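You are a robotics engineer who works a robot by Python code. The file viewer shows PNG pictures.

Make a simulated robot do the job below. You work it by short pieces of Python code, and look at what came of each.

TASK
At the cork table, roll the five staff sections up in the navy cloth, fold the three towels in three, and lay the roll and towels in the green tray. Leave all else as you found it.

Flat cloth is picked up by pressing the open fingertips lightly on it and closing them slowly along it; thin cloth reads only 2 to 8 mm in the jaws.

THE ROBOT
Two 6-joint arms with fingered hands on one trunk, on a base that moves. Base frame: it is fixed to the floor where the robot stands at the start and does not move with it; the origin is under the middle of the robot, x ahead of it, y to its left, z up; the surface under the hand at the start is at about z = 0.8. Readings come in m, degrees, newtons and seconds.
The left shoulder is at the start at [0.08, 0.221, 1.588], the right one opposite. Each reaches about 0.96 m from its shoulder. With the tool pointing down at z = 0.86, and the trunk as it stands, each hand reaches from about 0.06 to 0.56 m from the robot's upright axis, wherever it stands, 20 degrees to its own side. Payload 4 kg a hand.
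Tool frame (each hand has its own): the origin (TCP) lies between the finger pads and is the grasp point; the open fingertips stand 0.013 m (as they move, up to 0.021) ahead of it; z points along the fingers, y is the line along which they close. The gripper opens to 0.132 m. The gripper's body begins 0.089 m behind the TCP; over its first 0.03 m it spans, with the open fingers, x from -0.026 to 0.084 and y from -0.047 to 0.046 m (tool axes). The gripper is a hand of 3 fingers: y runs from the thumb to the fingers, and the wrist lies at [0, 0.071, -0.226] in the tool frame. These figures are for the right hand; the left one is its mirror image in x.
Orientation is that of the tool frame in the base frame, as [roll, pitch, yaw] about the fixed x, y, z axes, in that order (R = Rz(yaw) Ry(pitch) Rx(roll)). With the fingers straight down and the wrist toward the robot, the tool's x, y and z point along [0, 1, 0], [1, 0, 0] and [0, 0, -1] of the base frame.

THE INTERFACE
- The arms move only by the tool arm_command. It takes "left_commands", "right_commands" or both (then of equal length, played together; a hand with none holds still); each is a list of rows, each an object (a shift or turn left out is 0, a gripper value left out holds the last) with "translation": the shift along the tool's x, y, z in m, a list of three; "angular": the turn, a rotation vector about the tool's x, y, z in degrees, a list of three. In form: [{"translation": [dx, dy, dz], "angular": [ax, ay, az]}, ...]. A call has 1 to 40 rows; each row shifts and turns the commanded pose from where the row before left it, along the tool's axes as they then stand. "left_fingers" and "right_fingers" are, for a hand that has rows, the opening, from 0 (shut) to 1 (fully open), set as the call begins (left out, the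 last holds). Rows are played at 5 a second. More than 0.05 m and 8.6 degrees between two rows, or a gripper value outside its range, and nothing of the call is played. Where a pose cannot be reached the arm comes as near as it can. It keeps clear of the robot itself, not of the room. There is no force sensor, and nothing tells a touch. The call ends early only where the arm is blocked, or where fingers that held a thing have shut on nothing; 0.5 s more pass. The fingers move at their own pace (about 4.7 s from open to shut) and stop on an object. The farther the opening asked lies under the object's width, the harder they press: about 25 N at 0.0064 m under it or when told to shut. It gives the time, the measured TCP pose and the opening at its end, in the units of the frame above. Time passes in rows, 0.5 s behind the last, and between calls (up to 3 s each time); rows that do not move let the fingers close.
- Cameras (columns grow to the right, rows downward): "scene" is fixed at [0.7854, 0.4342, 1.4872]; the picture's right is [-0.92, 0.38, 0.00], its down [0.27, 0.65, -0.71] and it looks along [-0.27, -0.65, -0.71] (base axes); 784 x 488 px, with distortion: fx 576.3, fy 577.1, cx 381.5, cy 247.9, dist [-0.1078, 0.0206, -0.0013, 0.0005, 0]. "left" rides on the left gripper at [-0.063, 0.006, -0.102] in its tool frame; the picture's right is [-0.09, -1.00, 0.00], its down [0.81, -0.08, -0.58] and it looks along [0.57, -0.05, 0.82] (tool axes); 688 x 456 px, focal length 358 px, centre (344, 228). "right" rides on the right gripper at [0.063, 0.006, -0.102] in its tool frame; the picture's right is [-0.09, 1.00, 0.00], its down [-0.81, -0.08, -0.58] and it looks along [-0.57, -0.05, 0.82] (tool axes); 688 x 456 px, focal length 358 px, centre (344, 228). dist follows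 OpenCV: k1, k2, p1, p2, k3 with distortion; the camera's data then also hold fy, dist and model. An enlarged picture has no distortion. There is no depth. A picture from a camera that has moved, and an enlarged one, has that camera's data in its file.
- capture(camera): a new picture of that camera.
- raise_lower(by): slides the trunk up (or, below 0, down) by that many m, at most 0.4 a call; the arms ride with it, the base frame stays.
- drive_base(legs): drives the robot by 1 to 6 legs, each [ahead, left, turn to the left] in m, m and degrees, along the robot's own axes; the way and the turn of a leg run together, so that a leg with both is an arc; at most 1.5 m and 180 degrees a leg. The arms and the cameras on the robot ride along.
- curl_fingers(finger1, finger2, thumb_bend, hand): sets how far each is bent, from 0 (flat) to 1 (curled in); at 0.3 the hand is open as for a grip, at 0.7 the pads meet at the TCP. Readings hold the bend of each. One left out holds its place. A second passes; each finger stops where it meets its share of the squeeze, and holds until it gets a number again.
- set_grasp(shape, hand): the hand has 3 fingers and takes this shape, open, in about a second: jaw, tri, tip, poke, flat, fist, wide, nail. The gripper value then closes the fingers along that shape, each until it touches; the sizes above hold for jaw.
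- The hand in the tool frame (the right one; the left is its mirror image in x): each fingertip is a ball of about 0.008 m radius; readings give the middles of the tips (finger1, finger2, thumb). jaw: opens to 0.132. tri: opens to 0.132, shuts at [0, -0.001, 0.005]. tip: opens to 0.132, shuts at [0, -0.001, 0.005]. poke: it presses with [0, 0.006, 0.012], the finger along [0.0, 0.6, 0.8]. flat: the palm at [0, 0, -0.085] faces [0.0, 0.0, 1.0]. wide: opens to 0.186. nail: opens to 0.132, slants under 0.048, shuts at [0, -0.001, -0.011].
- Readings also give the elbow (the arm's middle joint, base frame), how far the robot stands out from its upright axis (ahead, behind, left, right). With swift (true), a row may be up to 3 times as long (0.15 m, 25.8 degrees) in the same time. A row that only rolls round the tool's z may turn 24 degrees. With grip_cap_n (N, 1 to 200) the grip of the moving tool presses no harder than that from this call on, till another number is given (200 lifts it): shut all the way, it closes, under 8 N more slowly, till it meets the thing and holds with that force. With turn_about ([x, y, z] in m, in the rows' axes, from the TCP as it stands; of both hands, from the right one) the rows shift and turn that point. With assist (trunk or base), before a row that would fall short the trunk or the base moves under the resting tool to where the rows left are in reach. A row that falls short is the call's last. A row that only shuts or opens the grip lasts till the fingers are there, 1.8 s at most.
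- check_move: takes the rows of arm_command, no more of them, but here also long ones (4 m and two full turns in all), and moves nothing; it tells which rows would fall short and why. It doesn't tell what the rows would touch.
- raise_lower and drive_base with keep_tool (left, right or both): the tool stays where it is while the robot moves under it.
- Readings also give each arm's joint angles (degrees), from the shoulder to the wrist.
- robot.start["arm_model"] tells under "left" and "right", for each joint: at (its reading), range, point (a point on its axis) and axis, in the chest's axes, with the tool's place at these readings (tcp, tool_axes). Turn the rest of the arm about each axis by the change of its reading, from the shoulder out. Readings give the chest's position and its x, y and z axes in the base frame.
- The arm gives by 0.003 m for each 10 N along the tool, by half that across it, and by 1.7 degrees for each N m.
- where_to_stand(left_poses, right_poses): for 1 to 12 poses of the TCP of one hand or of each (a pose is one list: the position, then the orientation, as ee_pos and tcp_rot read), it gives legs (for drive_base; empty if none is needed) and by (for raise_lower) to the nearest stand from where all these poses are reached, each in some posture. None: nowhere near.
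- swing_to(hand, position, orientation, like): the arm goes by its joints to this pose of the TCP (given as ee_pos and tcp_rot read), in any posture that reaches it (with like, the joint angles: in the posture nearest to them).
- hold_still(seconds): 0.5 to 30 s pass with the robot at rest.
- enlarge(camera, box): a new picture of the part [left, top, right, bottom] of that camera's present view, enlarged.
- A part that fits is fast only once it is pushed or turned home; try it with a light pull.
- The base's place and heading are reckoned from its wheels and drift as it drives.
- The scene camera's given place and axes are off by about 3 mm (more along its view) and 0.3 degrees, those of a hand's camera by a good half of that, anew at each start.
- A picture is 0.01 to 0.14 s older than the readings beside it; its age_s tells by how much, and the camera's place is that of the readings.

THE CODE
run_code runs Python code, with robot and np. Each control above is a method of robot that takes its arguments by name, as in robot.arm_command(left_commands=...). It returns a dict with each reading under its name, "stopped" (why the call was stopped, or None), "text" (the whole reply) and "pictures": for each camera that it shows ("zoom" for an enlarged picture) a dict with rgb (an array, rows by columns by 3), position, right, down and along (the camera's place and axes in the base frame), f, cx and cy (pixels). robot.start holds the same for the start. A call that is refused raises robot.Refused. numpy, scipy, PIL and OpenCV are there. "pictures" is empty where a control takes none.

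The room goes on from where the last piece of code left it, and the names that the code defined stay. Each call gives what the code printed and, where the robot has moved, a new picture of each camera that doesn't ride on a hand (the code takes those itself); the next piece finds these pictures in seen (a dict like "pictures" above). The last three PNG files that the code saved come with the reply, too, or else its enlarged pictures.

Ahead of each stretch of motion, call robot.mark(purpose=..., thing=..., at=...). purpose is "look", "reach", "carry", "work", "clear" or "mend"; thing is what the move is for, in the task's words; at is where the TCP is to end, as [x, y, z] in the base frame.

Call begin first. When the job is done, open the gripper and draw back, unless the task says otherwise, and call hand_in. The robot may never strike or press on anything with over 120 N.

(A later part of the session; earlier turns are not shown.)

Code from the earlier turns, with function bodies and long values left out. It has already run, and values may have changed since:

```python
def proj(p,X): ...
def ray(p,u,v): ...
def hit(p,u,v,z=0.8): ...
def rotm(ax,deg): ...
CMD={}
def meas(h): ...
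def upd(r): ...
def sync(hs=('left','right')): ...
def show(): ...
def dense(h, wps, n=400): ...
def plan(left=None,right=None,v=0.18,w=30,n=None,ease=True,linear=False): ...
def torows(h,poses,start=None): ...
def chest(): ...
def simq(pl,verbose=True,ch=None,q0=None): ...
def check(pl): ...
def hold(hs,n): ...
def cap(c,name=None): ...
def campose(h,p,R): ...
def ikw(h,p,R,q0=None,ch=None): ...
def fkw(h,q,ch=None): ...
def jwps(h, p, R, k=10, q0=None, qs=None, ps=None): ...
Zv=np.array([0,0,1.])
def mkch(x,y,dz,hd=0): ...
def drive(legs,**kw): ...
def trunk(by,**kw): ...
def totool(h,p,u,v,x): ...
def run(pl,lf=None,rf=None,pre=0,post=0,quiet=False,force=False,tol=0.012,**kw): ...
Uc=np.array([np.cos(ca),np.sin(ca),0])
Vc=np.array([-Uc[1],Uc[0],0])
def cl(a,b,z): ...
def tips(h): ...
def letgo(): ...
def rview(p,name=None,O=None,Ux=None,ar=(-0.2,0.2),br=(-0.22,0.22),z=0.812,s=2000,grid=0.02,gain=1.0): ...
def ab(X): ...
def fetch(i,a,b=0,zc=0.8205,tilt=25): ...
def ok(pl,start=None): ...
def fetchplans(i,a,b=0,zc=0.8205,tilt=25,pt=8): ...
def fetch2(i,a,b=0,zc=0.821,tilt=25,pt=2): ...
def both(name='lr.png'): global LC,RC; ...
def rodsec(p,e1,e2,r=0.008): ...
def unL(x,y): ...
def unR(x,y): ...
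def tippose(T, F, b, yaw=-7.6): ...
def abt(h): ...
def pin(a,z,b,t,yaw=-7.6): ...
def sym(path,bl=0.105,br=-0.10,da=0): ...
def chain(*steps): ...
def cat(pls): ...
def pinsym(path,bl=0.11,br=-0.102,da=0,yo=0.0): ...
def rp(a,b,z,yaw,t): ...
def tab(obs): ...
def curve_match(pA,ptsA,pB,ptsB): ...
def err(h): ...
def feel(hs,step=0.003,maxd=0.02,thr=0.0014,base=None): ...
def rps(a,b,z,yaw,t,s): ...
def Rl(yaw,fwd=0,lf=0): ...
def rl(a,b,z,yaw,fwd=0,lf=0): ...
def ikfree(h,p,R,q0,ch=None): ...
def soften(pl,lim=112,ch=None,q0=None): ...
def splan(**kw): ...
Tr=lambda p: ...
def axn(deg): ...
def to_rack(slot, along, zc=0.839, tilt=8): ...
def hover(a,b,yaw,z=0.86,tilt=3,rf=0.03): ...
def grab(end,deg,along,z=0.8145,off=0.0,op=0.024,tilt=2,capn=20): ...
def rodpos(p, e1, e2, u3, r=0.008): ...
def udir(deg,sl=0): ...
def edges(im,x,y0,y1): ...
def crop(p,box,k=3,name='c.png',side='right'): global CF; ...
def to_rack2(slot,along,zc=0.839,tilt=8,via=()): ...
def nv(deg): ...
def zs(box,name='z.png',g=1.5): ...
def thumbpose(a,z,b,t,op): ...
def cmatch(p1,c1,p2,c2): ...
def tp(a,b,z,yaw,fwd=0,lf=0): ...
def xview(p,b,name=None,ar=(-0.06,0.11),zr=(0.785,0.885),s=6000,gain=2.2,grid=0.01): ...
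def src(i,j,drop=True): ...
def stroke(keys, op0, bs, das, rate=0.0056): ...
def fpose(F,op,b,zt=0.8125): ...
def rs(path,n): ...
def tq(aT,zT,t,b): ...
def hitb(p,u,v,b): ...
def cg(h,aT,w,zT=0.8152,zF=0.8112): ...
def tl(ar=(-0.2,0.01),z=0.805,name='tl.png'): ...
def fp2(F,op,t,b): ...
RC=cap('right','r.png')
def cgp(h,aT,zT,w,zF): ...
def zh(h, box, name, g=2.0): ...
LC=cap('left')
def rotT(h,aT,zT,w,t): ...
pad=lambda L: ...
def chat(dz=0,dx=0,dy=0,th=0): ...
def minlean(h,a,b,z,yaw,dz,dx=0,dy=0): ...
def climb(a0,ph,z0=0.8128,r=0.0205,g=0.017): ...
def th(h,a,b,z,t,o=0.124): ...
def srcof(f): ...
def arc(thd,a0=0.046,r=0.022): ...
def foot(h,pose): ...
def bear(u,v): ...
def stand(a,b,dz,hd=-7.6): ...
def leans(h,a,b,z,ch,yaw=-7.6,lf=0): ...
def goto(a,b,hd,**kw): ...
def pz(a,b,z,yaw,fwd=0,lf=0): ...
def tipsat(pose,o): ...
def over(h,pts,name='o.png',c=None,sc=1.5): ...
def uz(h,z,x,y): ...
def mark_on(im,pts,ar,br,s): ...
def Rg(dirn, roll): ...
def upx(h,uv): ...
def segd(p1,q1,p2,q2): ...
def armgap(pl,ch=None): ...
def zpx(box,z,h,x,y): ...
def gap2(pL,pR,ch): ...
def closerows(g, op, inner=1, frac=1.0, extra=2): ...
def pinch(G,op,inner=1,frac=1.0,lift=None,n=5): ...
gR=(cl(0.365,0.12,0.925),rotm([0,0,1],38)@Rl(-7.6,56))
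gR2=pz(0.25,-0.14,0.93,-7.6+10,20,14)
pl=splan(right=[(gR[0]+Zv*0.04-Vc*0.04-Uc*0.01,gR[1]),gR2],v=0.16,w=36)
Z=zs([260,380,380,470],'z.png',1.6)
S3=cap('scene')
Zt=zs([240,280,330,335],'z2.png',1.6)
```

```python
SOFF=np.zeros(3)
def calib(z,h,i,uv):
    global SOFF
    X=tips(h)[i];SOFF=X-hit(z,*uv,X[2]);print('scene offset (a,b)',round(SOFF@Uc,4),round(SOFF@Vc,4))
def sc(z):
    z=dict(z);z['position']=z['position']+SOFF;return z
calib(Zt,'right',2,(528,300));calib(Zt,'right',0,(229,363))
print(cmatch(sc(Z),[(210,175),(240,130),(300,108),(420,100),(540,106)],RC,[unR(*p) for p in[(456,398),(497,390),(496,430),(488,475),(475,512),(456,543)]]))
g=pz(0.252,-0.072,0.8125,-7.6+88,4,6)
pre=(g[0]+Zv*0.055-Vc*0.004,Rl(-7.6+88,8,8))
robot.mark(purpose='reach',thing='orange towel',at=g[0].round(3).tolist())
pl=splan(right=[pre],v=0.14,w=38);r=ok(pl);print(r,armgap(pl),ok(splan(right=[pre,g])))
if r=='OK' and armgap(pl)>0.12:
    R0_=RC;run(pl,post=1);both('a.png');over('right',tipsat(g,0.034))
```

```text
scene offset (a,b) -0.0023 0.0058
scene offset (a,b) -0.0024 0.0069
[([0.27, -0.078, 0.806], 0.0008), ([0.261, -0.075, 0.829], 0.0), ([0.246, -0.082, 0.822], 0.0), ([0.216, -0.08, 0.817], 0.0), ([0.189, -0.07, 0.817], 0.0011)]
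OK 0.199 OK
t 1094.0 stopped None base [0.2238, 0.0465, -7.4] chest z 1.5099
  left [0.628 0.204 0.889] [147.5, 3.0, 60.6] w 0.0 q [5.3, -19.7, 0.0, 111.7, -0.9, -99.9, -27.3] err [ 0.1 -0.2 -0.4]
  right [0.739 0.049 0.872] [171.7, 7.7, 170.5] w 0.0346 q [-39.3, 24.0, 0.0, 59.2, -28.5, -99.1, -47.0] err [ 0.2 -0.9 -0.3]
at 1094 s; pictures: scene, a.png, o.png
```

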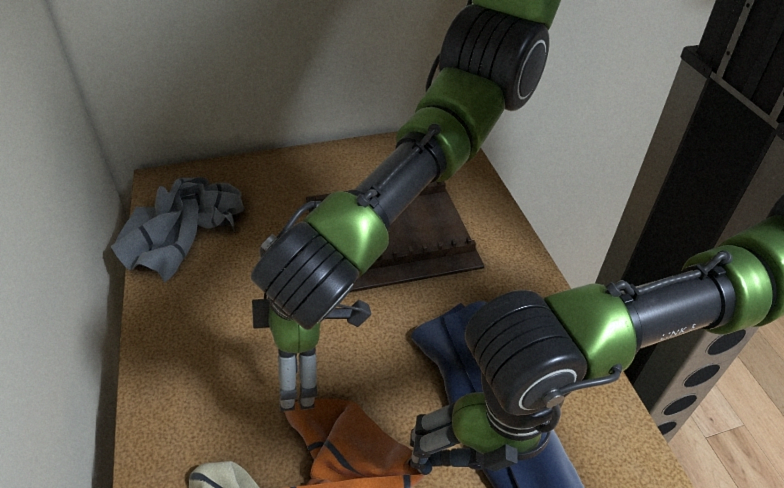

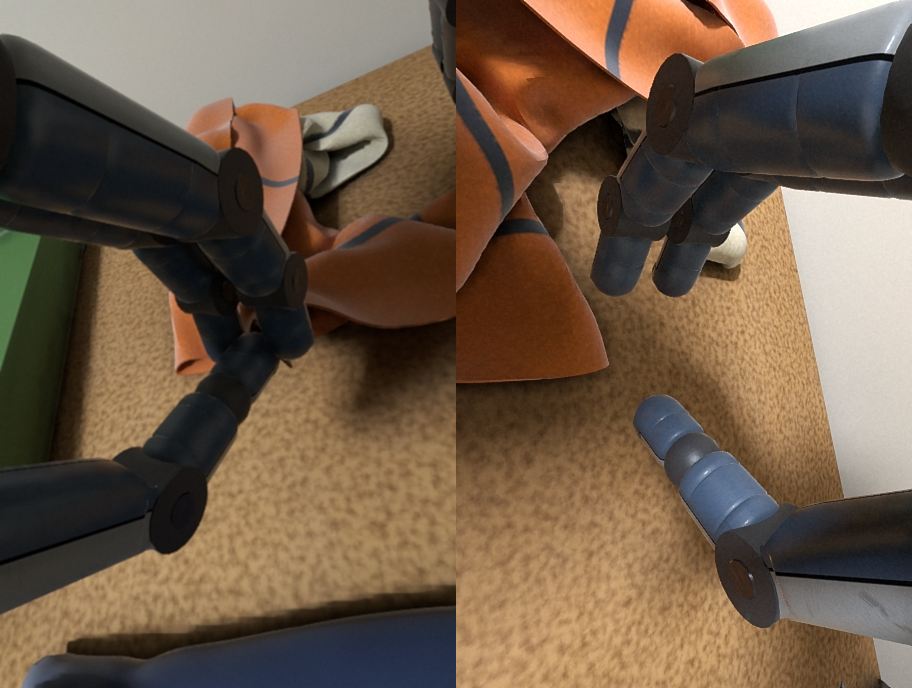

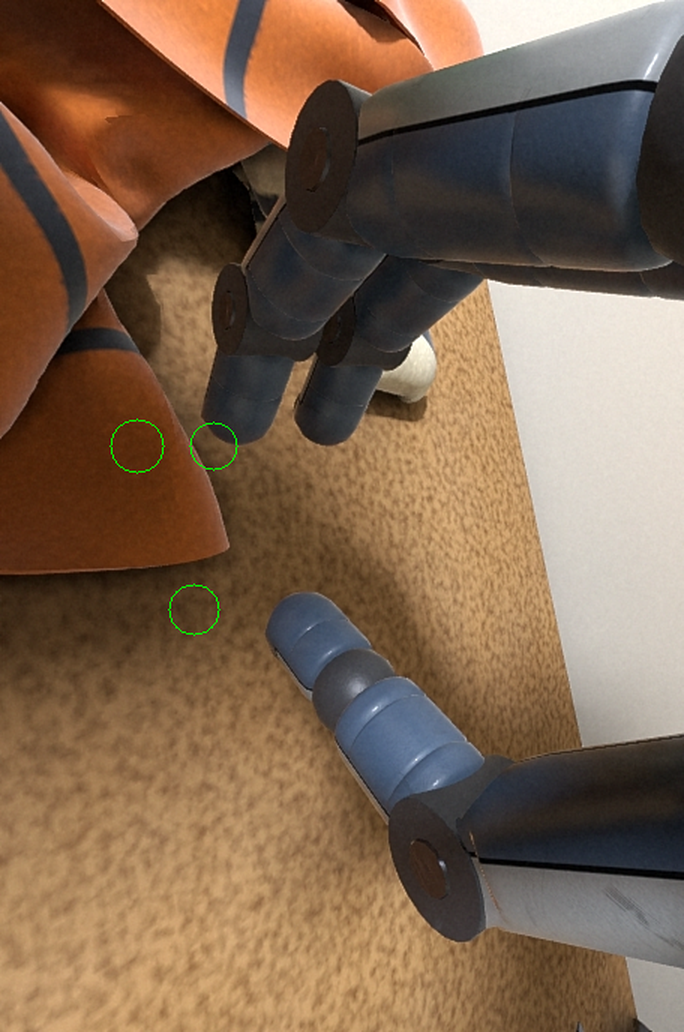

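```python
print(tab([(R0_,*unR(497,390)),(RC,*unR(608,365))]))
g=pz(0.247,-0.071,0.8122,-7.6+90,3,6)
pinch({'right':g},0.034,1,0.5,lift=Zv*0.04-Vc*0.02)
both('a.png')
```

```text
(array([ 0.268, -0.08 ,  0.809]), np.float64(0.0011))
right [[0.2352, -0.0477, 0.8146], [0.2599, -0.0465, 0.8154], [0.2479, -0.0976, 0.811]] [ 0.    -0.001  0.   ]
t 1099.2 stopped None base [0.2238, 0.0464, -7.4] chest z 1.5099
  left [0.628 0.204 0.889] [147.7, 3.0, 60.7] w 0.0 q [5.3, -19.7, 0.0, 111.7, -0.9, -100.0, -27.3] err [ 0.2 -0.1 -0.5]
  right [0.734 0.043 0.857] [174.0, 3.3, 172.7] w 0.0 q [-38.6, 27.1, 0.0, 51.7, -28.2, -98.1, -49.7] err [ 0.9 -0.7  0.1]
right [[0.0123, 0.0061, 0.0074], [-0.0117, 0.0071, 0.0057], [-0.0004, -0.0076, 0.0042]]
at 1099 s; pictures: scene, a.png
```

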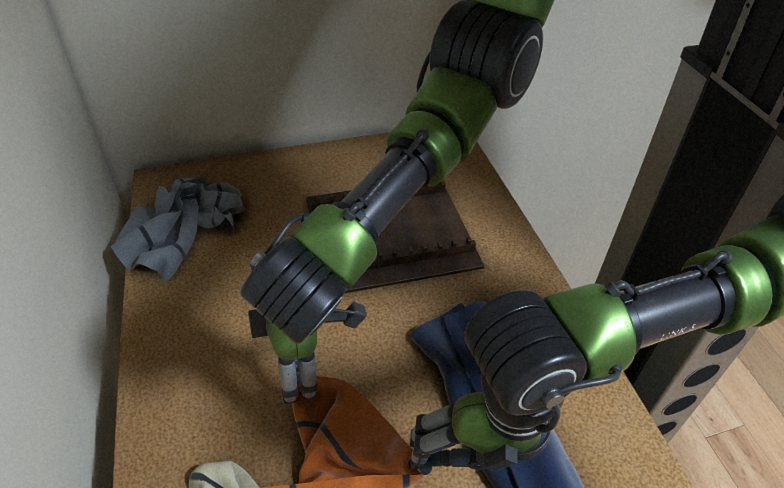

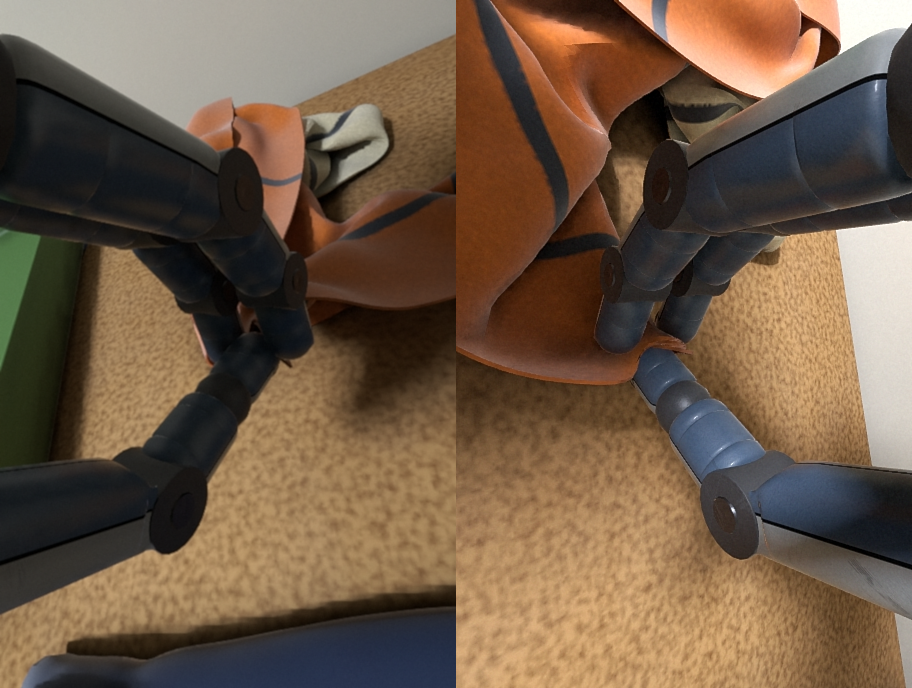

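```python
def hp(a,b,z,f,yw=0,lf=0):
    R=rotm([0,0,1],yw)@Rl(-7.6,f,lf);return (cl(a,b,z)-R[:,2]*0.005,R)
WL=[hp(0.19,0.04,0.99,42,-15),hp(0.30,-0.085,1.14,62,-12)]
WR=[(cl(0.25,-0.15,0.98),Rl(-7.6+45,36,6)),hp(0.30,-0.295,1.14,62,8)]
robot.mark(purpose='work',thing='orange towel',at=cl(0.3,-0.19,1.21).round(3).tolist())
pl=splan(left=WL,right=WR,v=0.16,w=36);r=ok(pl);print(r,armgap(pl));simq(pl)
print([round(np.linalg.norm(a[0]-b[0]),3) for a,b in zip(pl['left'],pl['right'])])
if r=='OK':
    run(pl,quiet=True);trunk(0.07);both('a.png');zs([130,60,450,440],'z.png',1.5)
```

```text
OK 0.198
left n 18 maxerr 0.0001@17 qmin [ -21.  -19.    0.  112.   -4. -106.  -27.] qmax [   5.    1.    0.  127.    1. -100.    7.] maxstep 3.0 end elbow/wrist [[0.37, 0.23, 1.14], [0.62, 0.09, 1.31]]
right n 18 maxerr 0.0001@17 qmin [ -38.   -2.    0.   52.  -28. -111.  -49.] qmax [ -9.  27.   0. 129.  -0. -99.   1.] maxstep 7.0 end elbow/wrist [[0.29, -0.18, 1.13], [0.59, -0.17, 1.31]]
[np.float64(0.194), np.float64(0.192), np.float64(0.191), np.float64(0.191), np.float64(0.191), np.float64(0.193), np.float64(0.195), np.float64(0.198), np.float64(0.201), np.float64(0.204), np.float64(0.206), np.float64(0.208), np.float64(0.209), np.float64(0.21), np.float64(0.21), np.float64(0.211), np.float64(0.211), np.float64(0.212)]
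t 1106.3 stopped None base [0.2238, 0.0465, -7.4] chest z 1.5805
  left [0.781 0.036 1.212] [117.9, -0.2, 70.0] w 0.0 q [-21.1, 0.4, 0.0, 126.5, -3.7, -105.0, 7.1] err [0. 0. 0.]
  right [ 0.754 -0.174  1.212] [117.9, -0.1, 90.6] w 0.0 q [-9.2, -2.4, 0.0, 129.6, -0.3, -105.0, 1.0] err [0. 0. 0.]
at 1107 s; pictures: scene, a.png, z.png
```

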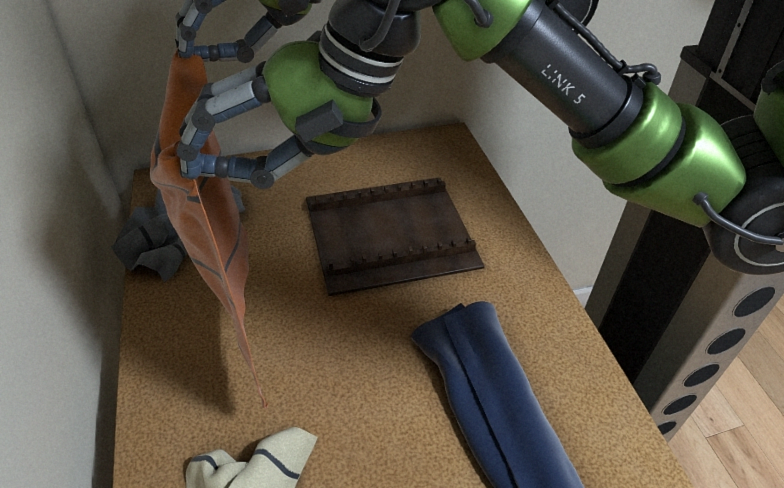

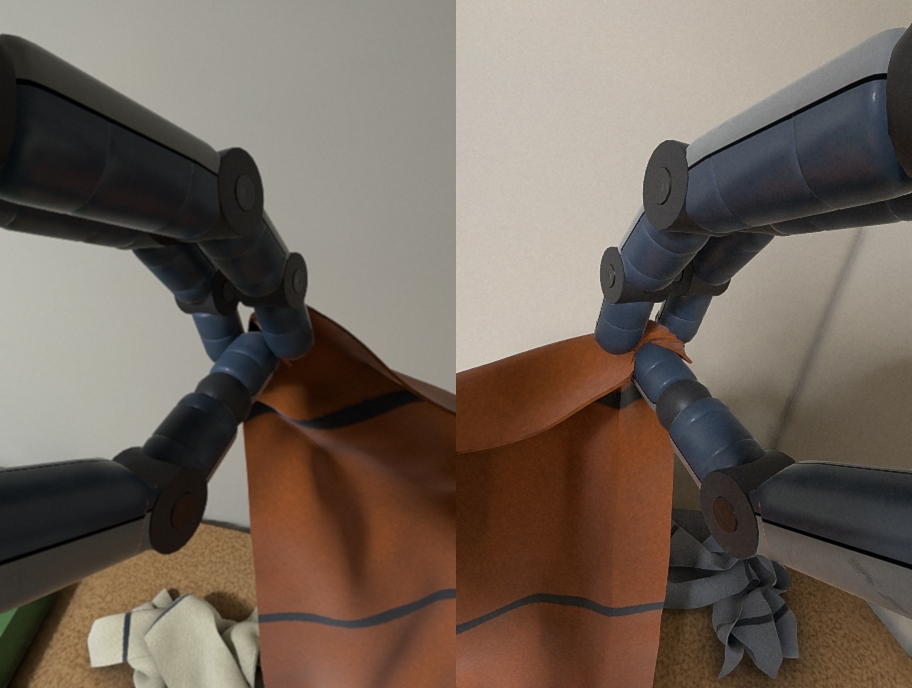

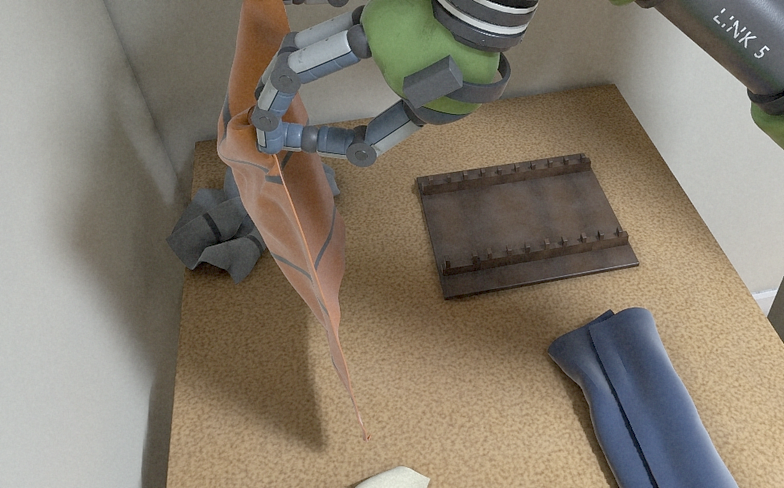

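```python
S4=sc(cap('scene'))
def hita(p,u,v,a):
    d=ray(p,u,v);o=ab(p['position']);t=(a-o[0])/(d@Uc);return ab(p['position']+t*d)
print('left edge',[hita(LC,*unL(*p),0.30).round(3) for p in[(245,425),(259,618)]],'right edge',[hita(RC,*unR(*p),0.30).round(3) for p in[(674,450),(665,605)]])
print('hem R',[hita(RC,*unR(*p),0.295).round(3) for p in[(600,408),(520,440),(456,452)]],'hem L',[hita(LC,*unL(*p),0.31).round(3) for p in[(315,310),(380,355),(455,392)]])
print('bottom left corner',hitb(S4,265,406,-0.075),hitb(S4,265,406,-0.06))
print('white tip',ab(hit(S4,318,436,0.805)),ab(hit(S4,292,428,0.815)))
run(splan(left=[hp(0.29,-0.085,1.21,62,-12)],right=[hp(0.29,-0.32,1.21,62,8)],n=5),post=2)
both('a.png')
```

```text
left edge [array([ 0.3  , -0.074,  1.172]), array([ 0.3  , -0.054,  1.019])] right edge [array([ 0.3  , -0.314,  1.158]), array([ 0.3  , -0.335,  1.027])]
hem R [array([ 0.295, -0.277,  1.189]), array([ 0.295, -0.253,  1.18 ]), array([ 0.295, -0.236,  1.179])] hem L [array([ 0.31 , -0.105,  1.217]), array([ 0.31 , -0.125,  1.2  ]), array([ 0.31 , -0.148,  1.186])]
bottom left corner [ 0.292 -0.075  0.839] [ 0.29  -0.06   0.864]
white tip [ 0.234 -0.035  0.805] [ 0.265 -0.049  0.815]
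t 1111.2 stopped None base [0.2238, 0.0465, -7.4] chest z 1.5805
  left [0.772 0.037 1.213] [117.9, -0.2, 70.6] w 0.0 q [-21.8, -0.8, 0.0, 128.0, -4.1, -105.3, 8.1] err [ 0.  -0.5  0.3]
  right [ 0.74  -0.197  1.213] [118.1, 0.1, 90.3] w 0.0 q [-5.2, -4.3, 0.0, 131.9, 0.8, -105.6, -2.3] err [-0.4 -0.3  0.4]
at 1111 s; pictures: scene, a.png
```

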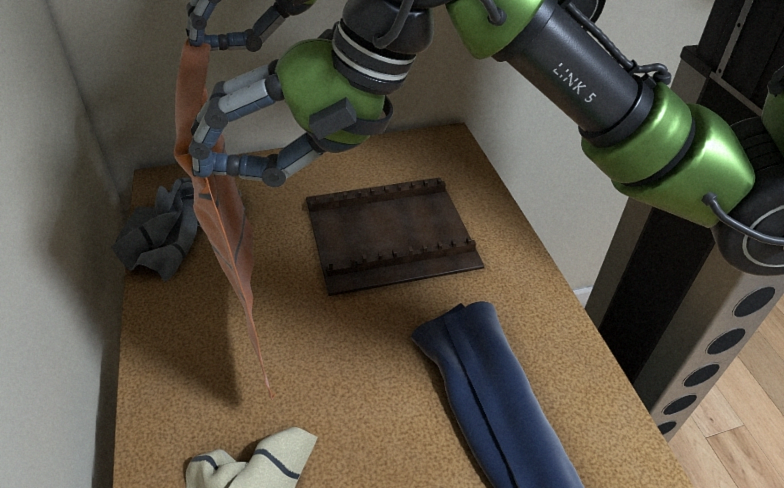

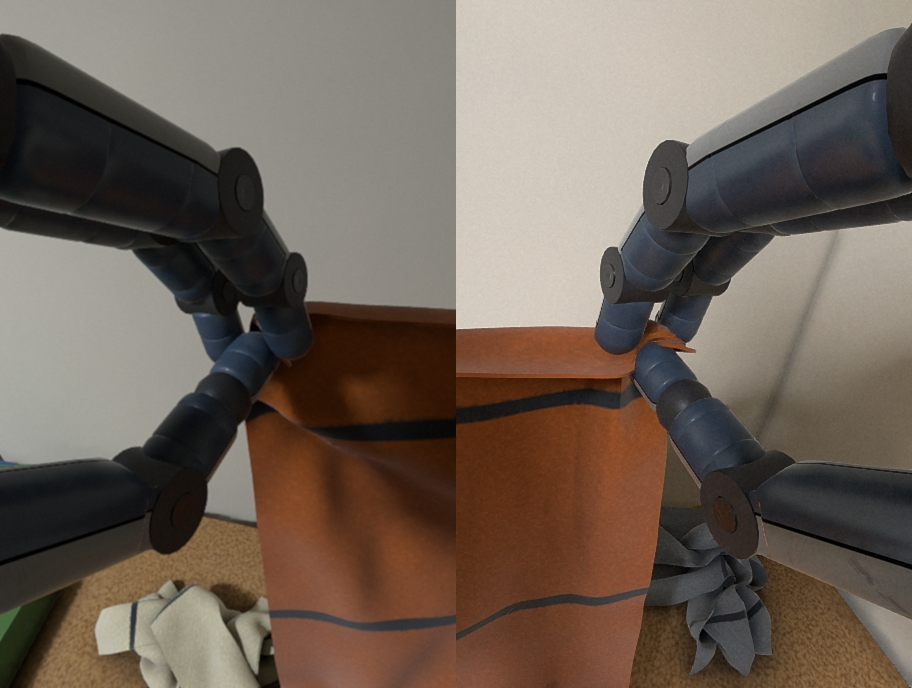

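```python
BL,BR=-0.098,-0.331
def two(keys,yl=-12,yr=8):
    return dict(left=[hp(a,BL,z,f,yl) for a,z,f in keys],right=[hp(a,BR,z,f,yr) for a,z,f in keys])
robot.mark(purpose='work',thing='orange towel',at=cl(0.33,-0.215,1.09).round(3).tolist())
pl=splan(**two([(0.2,1.205,70)]),v=0.09);r=ok(pl);print(r);simq(pl)
run(pl,post=3,quiet=True)
zs([200,200,420,420],'z.png',1.5);S4=sc(cap('scene'))
```

```text
OK
left n 7 maxerr 0.0001@6 qmin [ -33.  -18.    0.  128.  -11. -105.    8.] qmax [-22.  -1.   0. 138.  -4. -92.  18.] maxstep 4.0 end elbow/wrist [[0.27, 0.31, 1.21], [0.5, 0.1, 1.35]]
right n 7 maxerr 0.0001@6 qmin [  -5.  -25.    0.  132.    1. -105.   -4.] qmax [ -3.  -5.   0. 143.   2. -88.  -3.] maxstep 4.0 end elbow/wrist [[0.14, -0.17, 1.23], [0.46, -0.2, 1.35]]
at 1114 s; pictures: scene, z.png
```

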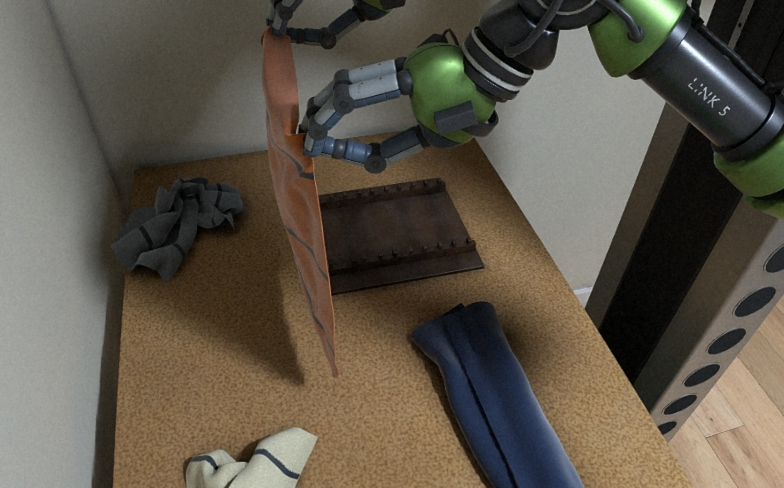

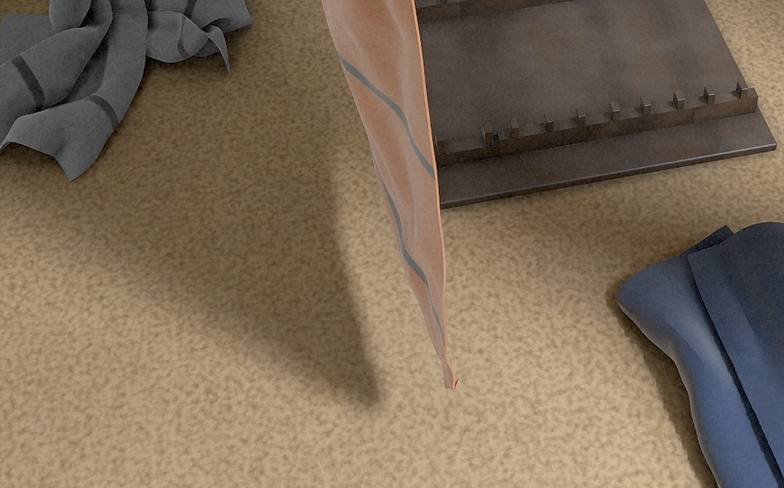

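```python
for b_ in(-0.075,-0.085,-0.095,-0.105):print(hitb(S4,336.5,378,b_).round(3))
print('shadow',ab(hit(S4,304,385,0.8)).round(3))
# earlier: hand at a=.29,z=1.213 corner px(273,397), shadow (238,404)
for b_ in(-0.07,-0.08,-0.09):print(hitb(S4,273,397,b_).round(3))
print('shadow',ab(hit(S4,238,404,0.8)).round(3))
both('a.png')
```

```text
[ 0.198 -0.075  0.867]
[ 0.197 -0.085  0.851]
[ 0.196 -0.095  0.835]
[ 0.195 -0.105  0.82 ]
shadow [ 0.239 -0.118  0.8  ]
[ 0.279 -0.07   0.864]
[ 0.28  -0.08   0.847]
[ 0.281 -0.09   0.831]
shadow [ 0.33 -0.11  0.8 ]
at 1117 s; pictures: a.png
```

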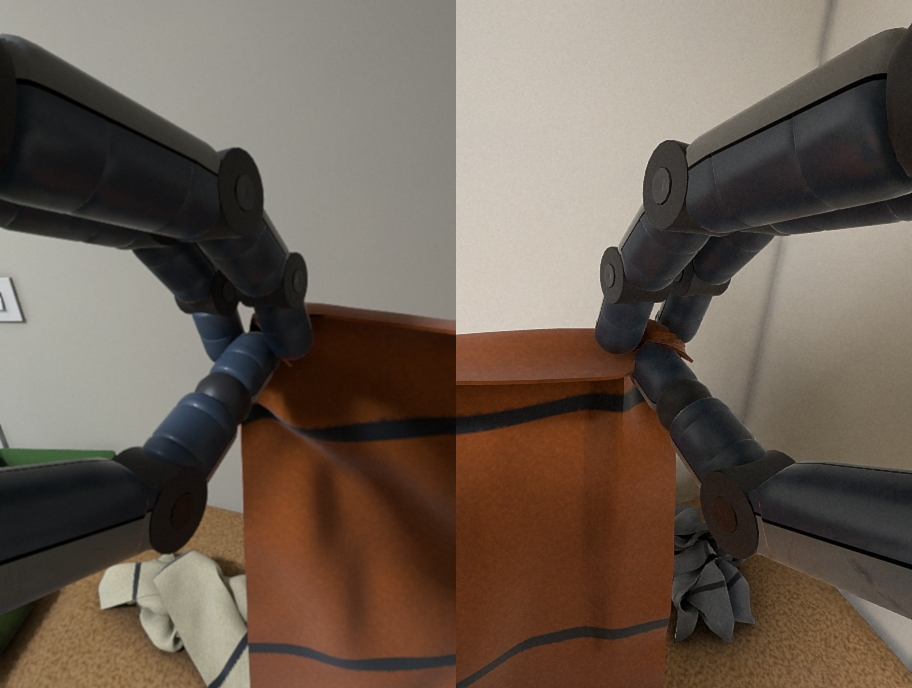

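```python
pl=splan(**two([(0.208,1.165,66),(0.235,1.145,62),(0.285,1.125,56),(0.36,1.06,48),(0.41,1.015,44)]),v=0.11);r=ok(pl);print(r);simq(pl)
run(pl,post=1)
zs([160,200,420,420],'z.png',1.5);S4=sc(cap('scene'));both('a.png')
```

```text
OK
left n 17 maxerr 0.0001@0 qmin [-33. -18.   0.  73. -10. -99.   5.] qmax [-17.  21.   0. 137.  -0. -90.  18.] maxstep 6.0 end elbow/wrist [[0.48, 0.19, 1.24], [0.79, 0.04, 1.23]]
right n 17 maxerr 0.0001@0 qmin [ -3. -25.   0.  79.   0. -99.  -5.] qmax [ -3.  17.   0. 142.   2. -87.  -4.] maxstep 6.0 end elbow/wrist [[0.41, -0.19, 1.23], [0.75, -0.22, 1.23]]
t 1122.5 stopped None base [0.2238, 0.0465, -7.4] chest z 1.5805
  left [0.889 0.008 1.019] [135.8, 0.0, 70.5] w 0.0 q [-16.9, 19.3, 0.0, 75.7, -0.4, -90.7, 4.9] err [-0.6 -0.6  0. ]
  right [ 0.858 -0.224  1.019] [135.8, -0.2, 90.5] w 0.0 q [-2.7, 15.6, 0.0, 81.1, 0.6, -92.4, -5.3] err [-0.4 -0.7  0.1]
at 1123 s; pictures: scene, z.png, a.png
```

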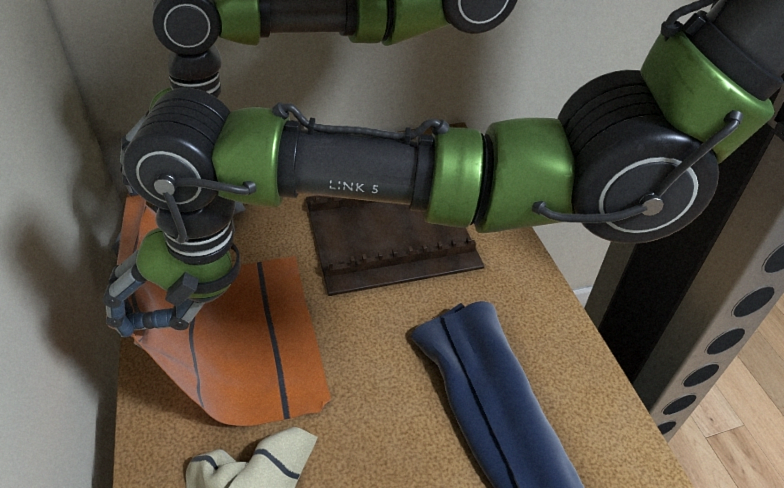

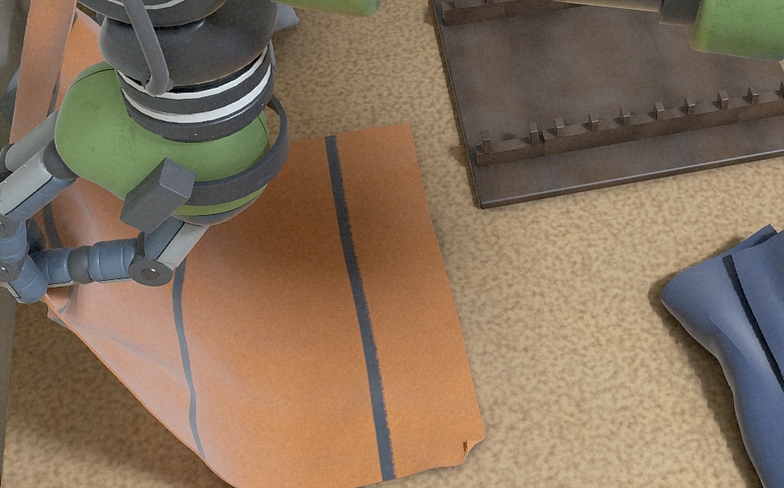

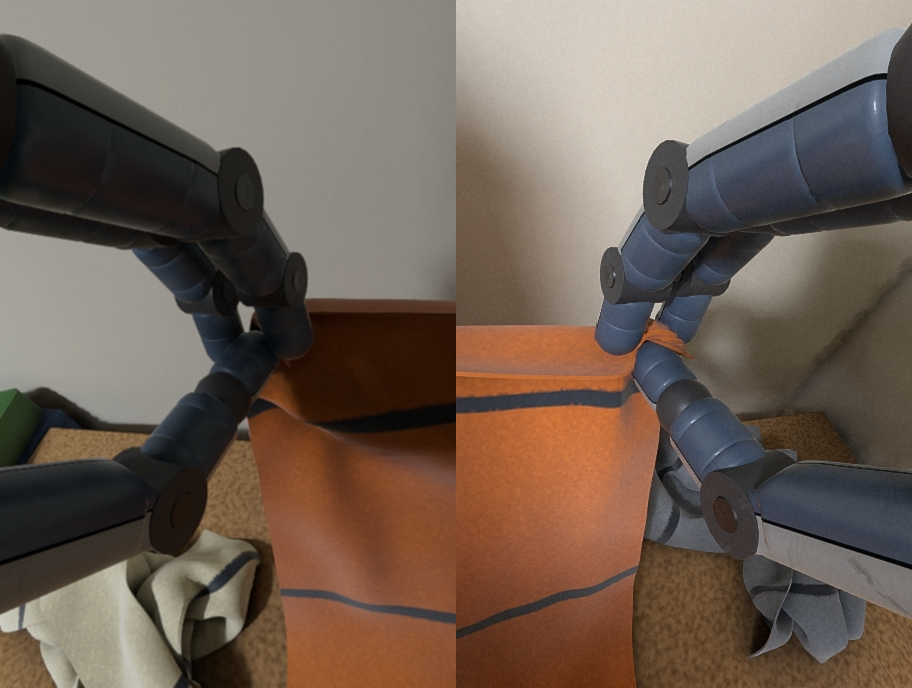

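```python
for nm,p in dict(BR=(297,257),BL=(330,402),BLs=(322,413),s1R=(259,261.5),s1L=(286.5,418)).items():print(nm,ab(hit(S4,*p,0.803)).round(3))
rview(S4,'r.png',ar=(0.15,0.52),br=(-0.42,0.02),z=0.803,s=2200,gain=1.3,grid=0.02)
zs([300,380,350,430],'z.png',1.5);
```

```text
BR [ 0.209 -0.36   0.803]
BL [ 0.21  -0.081  0.803]
BLs [ 0.223 -0.068  0.803]
s1R [ 0.272 -0.366  0.803]
s1L [ 0.27  -0.072  0.803]
at 1125 s; pictures: r.png, z.png
```

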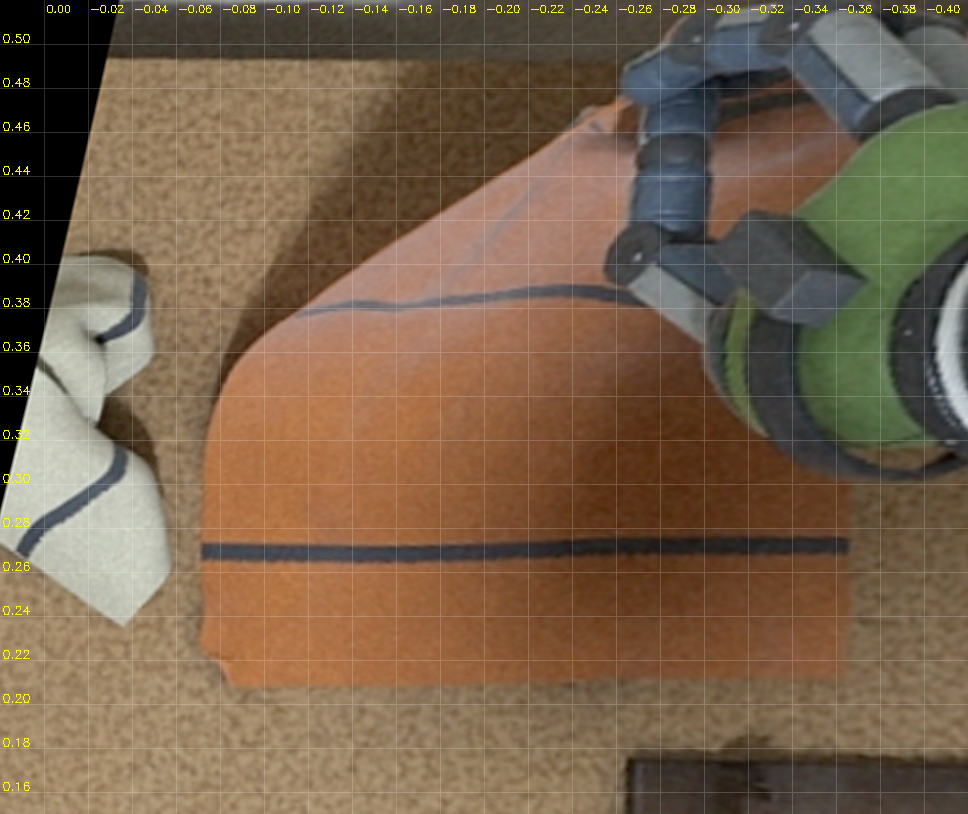

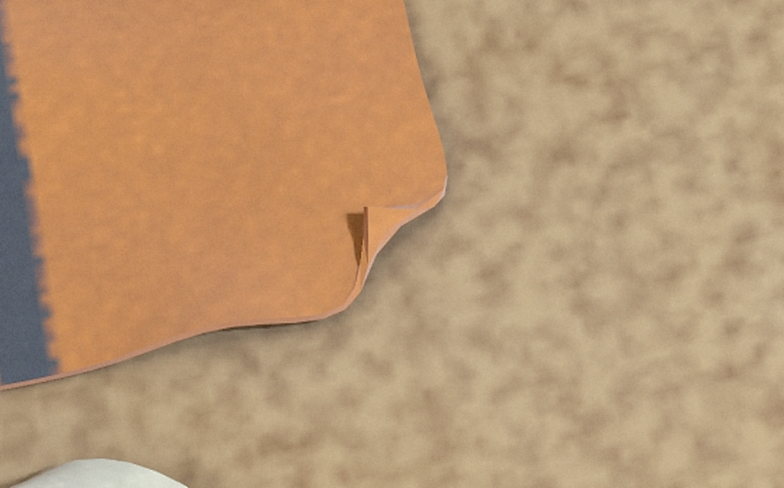

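```python
pl=splan(**two([(0.465,0.98,46)]),v=0.11);r=ok(pl);print(r)
run(pl,quiet=True);trunk(-0.07)
pl=splan(**two([(0.455,0.895,42),(0.42,0.87,36),(0.392,0.842,30)]),v=0.09);r=ok(pl);print(r);simq(pl)
run(pl,post=1)
S4=sc(cap('scene'));both('a.png');rview(S4,'r.png',ar=(0.15,0.52),br=(-0.42,0.02),z=0.81,s=2200,gain=1.3,grid=0.02);
```

```text
OK
t 1127.8 stopped None base [0.2238, 0.0465, -7.4] chest z 1.5107
  left [0.943 0.001 0.914] [134.0, 0.1, 70.5] w 0.0 q [-15.3, 29.0, 0.0, 54.4, -0.3, -77.2, 3.4] err [0. 0. 0.]
  right [ 0.912 -0.231  0.914] [134.1, 0.1, 90.0] w 0.0 q [-2.6, 24.7, 0.0, 61.2, 0.5, -79.8, -5.1] err [0. 0. 0.]
OK
left n 8 maxerr 0.0000@7 qmin [-17.  30.   0.  41.  -0. -83.   3.] qmax [-15.  32.   0.  51.   1. -77.   5.] maxstep 3.0 end elbow/wrist [[0.54, 0.16, 1.21], [0.82, 0.03, 1.08]]
right n 8 maxerr 0.0000@7 qmin [ -3.  25.   0.  51.  -1. -87.  -5.] qmax [ -2.  27.   0.  59.   0. -79.  -4.] maxstep 3.0 end elbow/wrist [[0.47, -0.2, 1.19], [0.79, -0.22, 1.08]]
t 1130.0 stopped None base [0.2238, 0.0465, -7.4] chest z 1.5107
  left [0.874 0.011 0.845] [149.9, -0.1, 70.6] w 0.0 q [-16.8, 30.9, 0.0, 43.1, 0.8, -83.7, 4.7] err [ 1.   0.  -0.9]
  right [ 0.843 -0.221  0.847] [149.9, 0.2, 90.6] w 0.0 q [-3.6, 25.1, 0.0, 52.9, -1.0, -87.7, -4.4] err [ 0.9 -0.3  0.4]
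at 1130 s; pictures: scene, a.png, r.png
```

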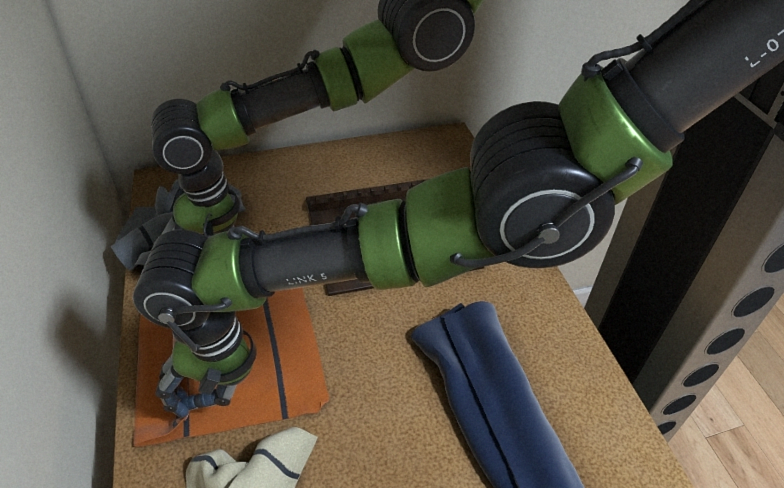

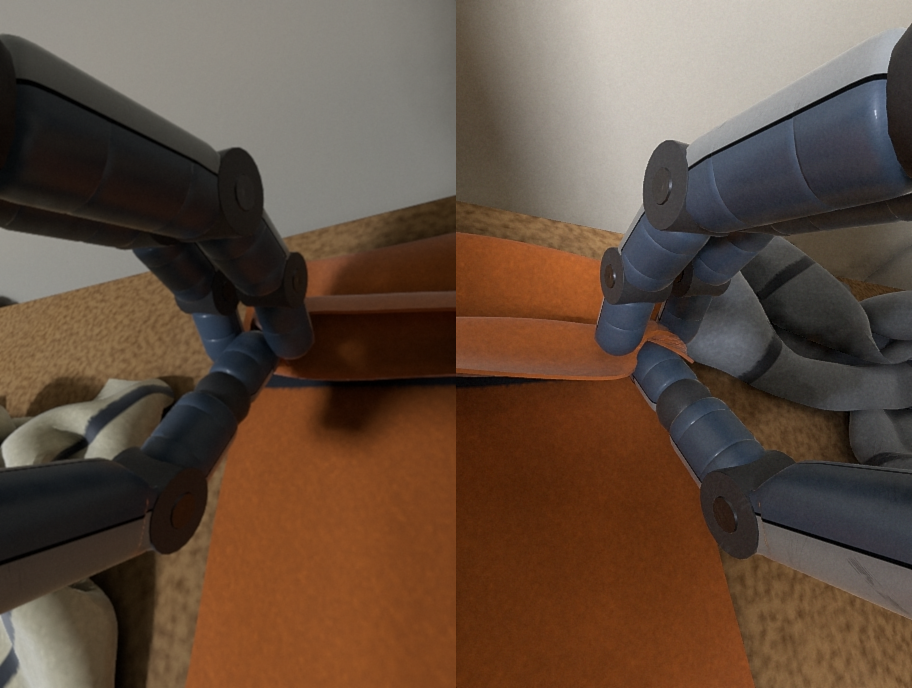

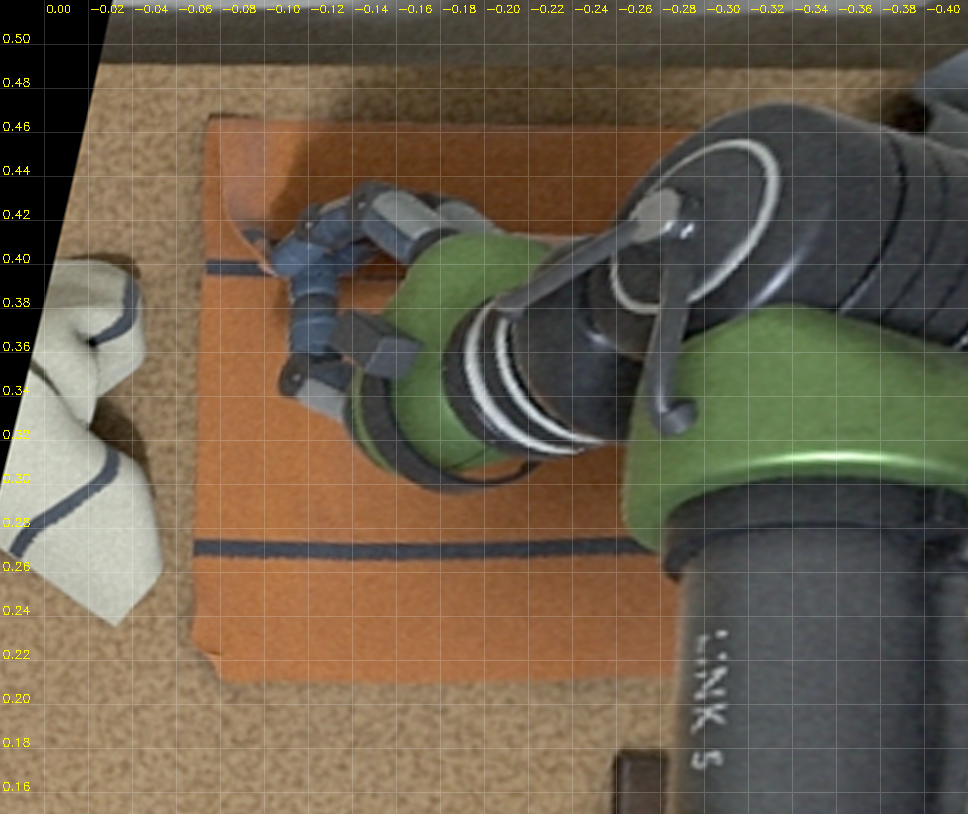

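```python
run(splan(**two([(0.377,0.829,25)]),n=3),quiet=True)
robot.mark(purpose='clear',thing='orange towel',at=cl(0.33,-0.215,0.85).round(3).tolist())
run(hold(['left','right'],4),0.034,0.034,quiet=True)
G=dict(left=pz(0.2215,-0.100,0.8103,-7.6,3,0),right=pz(0.2225,-0.339,0.8103,-7.6,3,0))
W=two([(0.352,0.834,22),(0.31,0.858,16)])
for h in W:W[h].append((G[h][0]+Zv*0.045,Rl(-7.6,10)))
pl=splan(**W,v=0.12);print(ok(pl),ok(splan(**{h:[W[h][-1],G[h]] for h in G})))
robot.mark(purpose='reach',thing='orange towel',at=cl(0.222,-0.22,0.81).round(3).tolist())
run(pl,post=1)
S4=sc(cap('scene'));both('a.png');rview(S4,'r.png',ar=(0.15,0.52),br=(-0.42,0.02),z=0.807,s=2200,gain=1.3,grid=0.02);
```

```text
OK OK
t 1138.8 stopped None base [0.2238, 0.0465, -7.4] chest z 1.5107
  left [0.706 0.03  0.86 ] [167.7, 0.9, 82.8] w 0.0334 q [-21.5, 12.2, 0.0, 74.7, 11.5, -112.2, 23.6] err [ 0.4 -0.2 -0.6]
  right [ 0.675 -0.208  0.86 ] [162.9, -0.5, 82.3] w 0.0355 q [-4.1, 4.2, 0.0, 85.2, 2.2, -112.0, 4.5] err [ 0.4 -1.2 -0.3]
at 1139 s; pictures: scene, a.png, r.png
```

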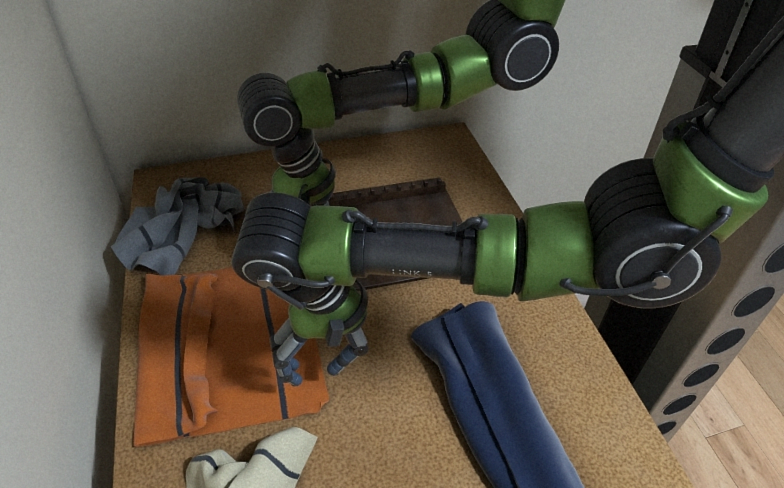

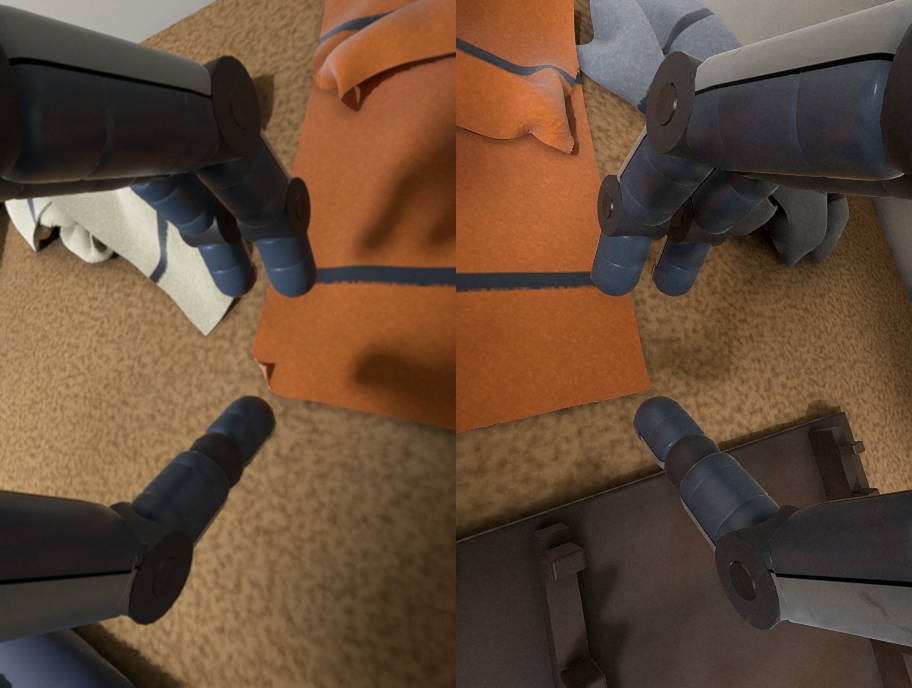

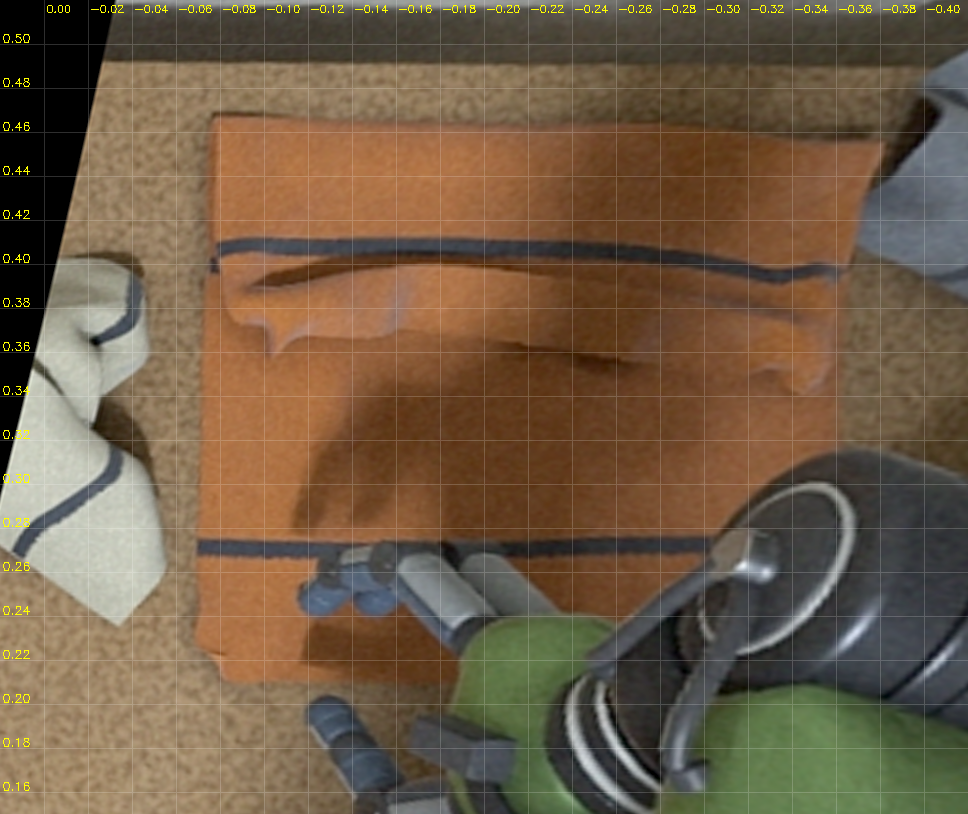

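```python
zs([125,340,255,455],'z.png',1.3);zh('left',[290,0,456,140],'zl.png',1.3)
print([ab(hit(LC,*unL(*p),0.803)).round(3) for p in[(272,392),(360,412),(455,430),(253,355)]],[ab(hit(RC,*unR(*p),0.803)).round(3) for p in[(651,387),(560,408),(457,431)]])
print('rail',ab(hit(RC,*unR(560,548),0.838)).round(3),ab(hit(RC,*unR(553,527),0.826)).round(3))
over('right',tipsat(G['right'],0.034))
```

```text
[array([ 0.208, -0.084,  0.803]), array([ 0.207, -0.126,  0.803]), array([ 0.208, -0.16 ,  0.803]), array([ 0.225, -0.07 ,  0.803])] [array([ 0.215, -0.363,  0.803]), array([ 0.214, -0.319,  0.803]), array([ 0.213, -0.281,  0.803])]
rail [ 0.17  -0.302  0.838] [ 0.174 -0.304  0.826]
at 1139 s; pictures: z.png, zl.png, o.png
```

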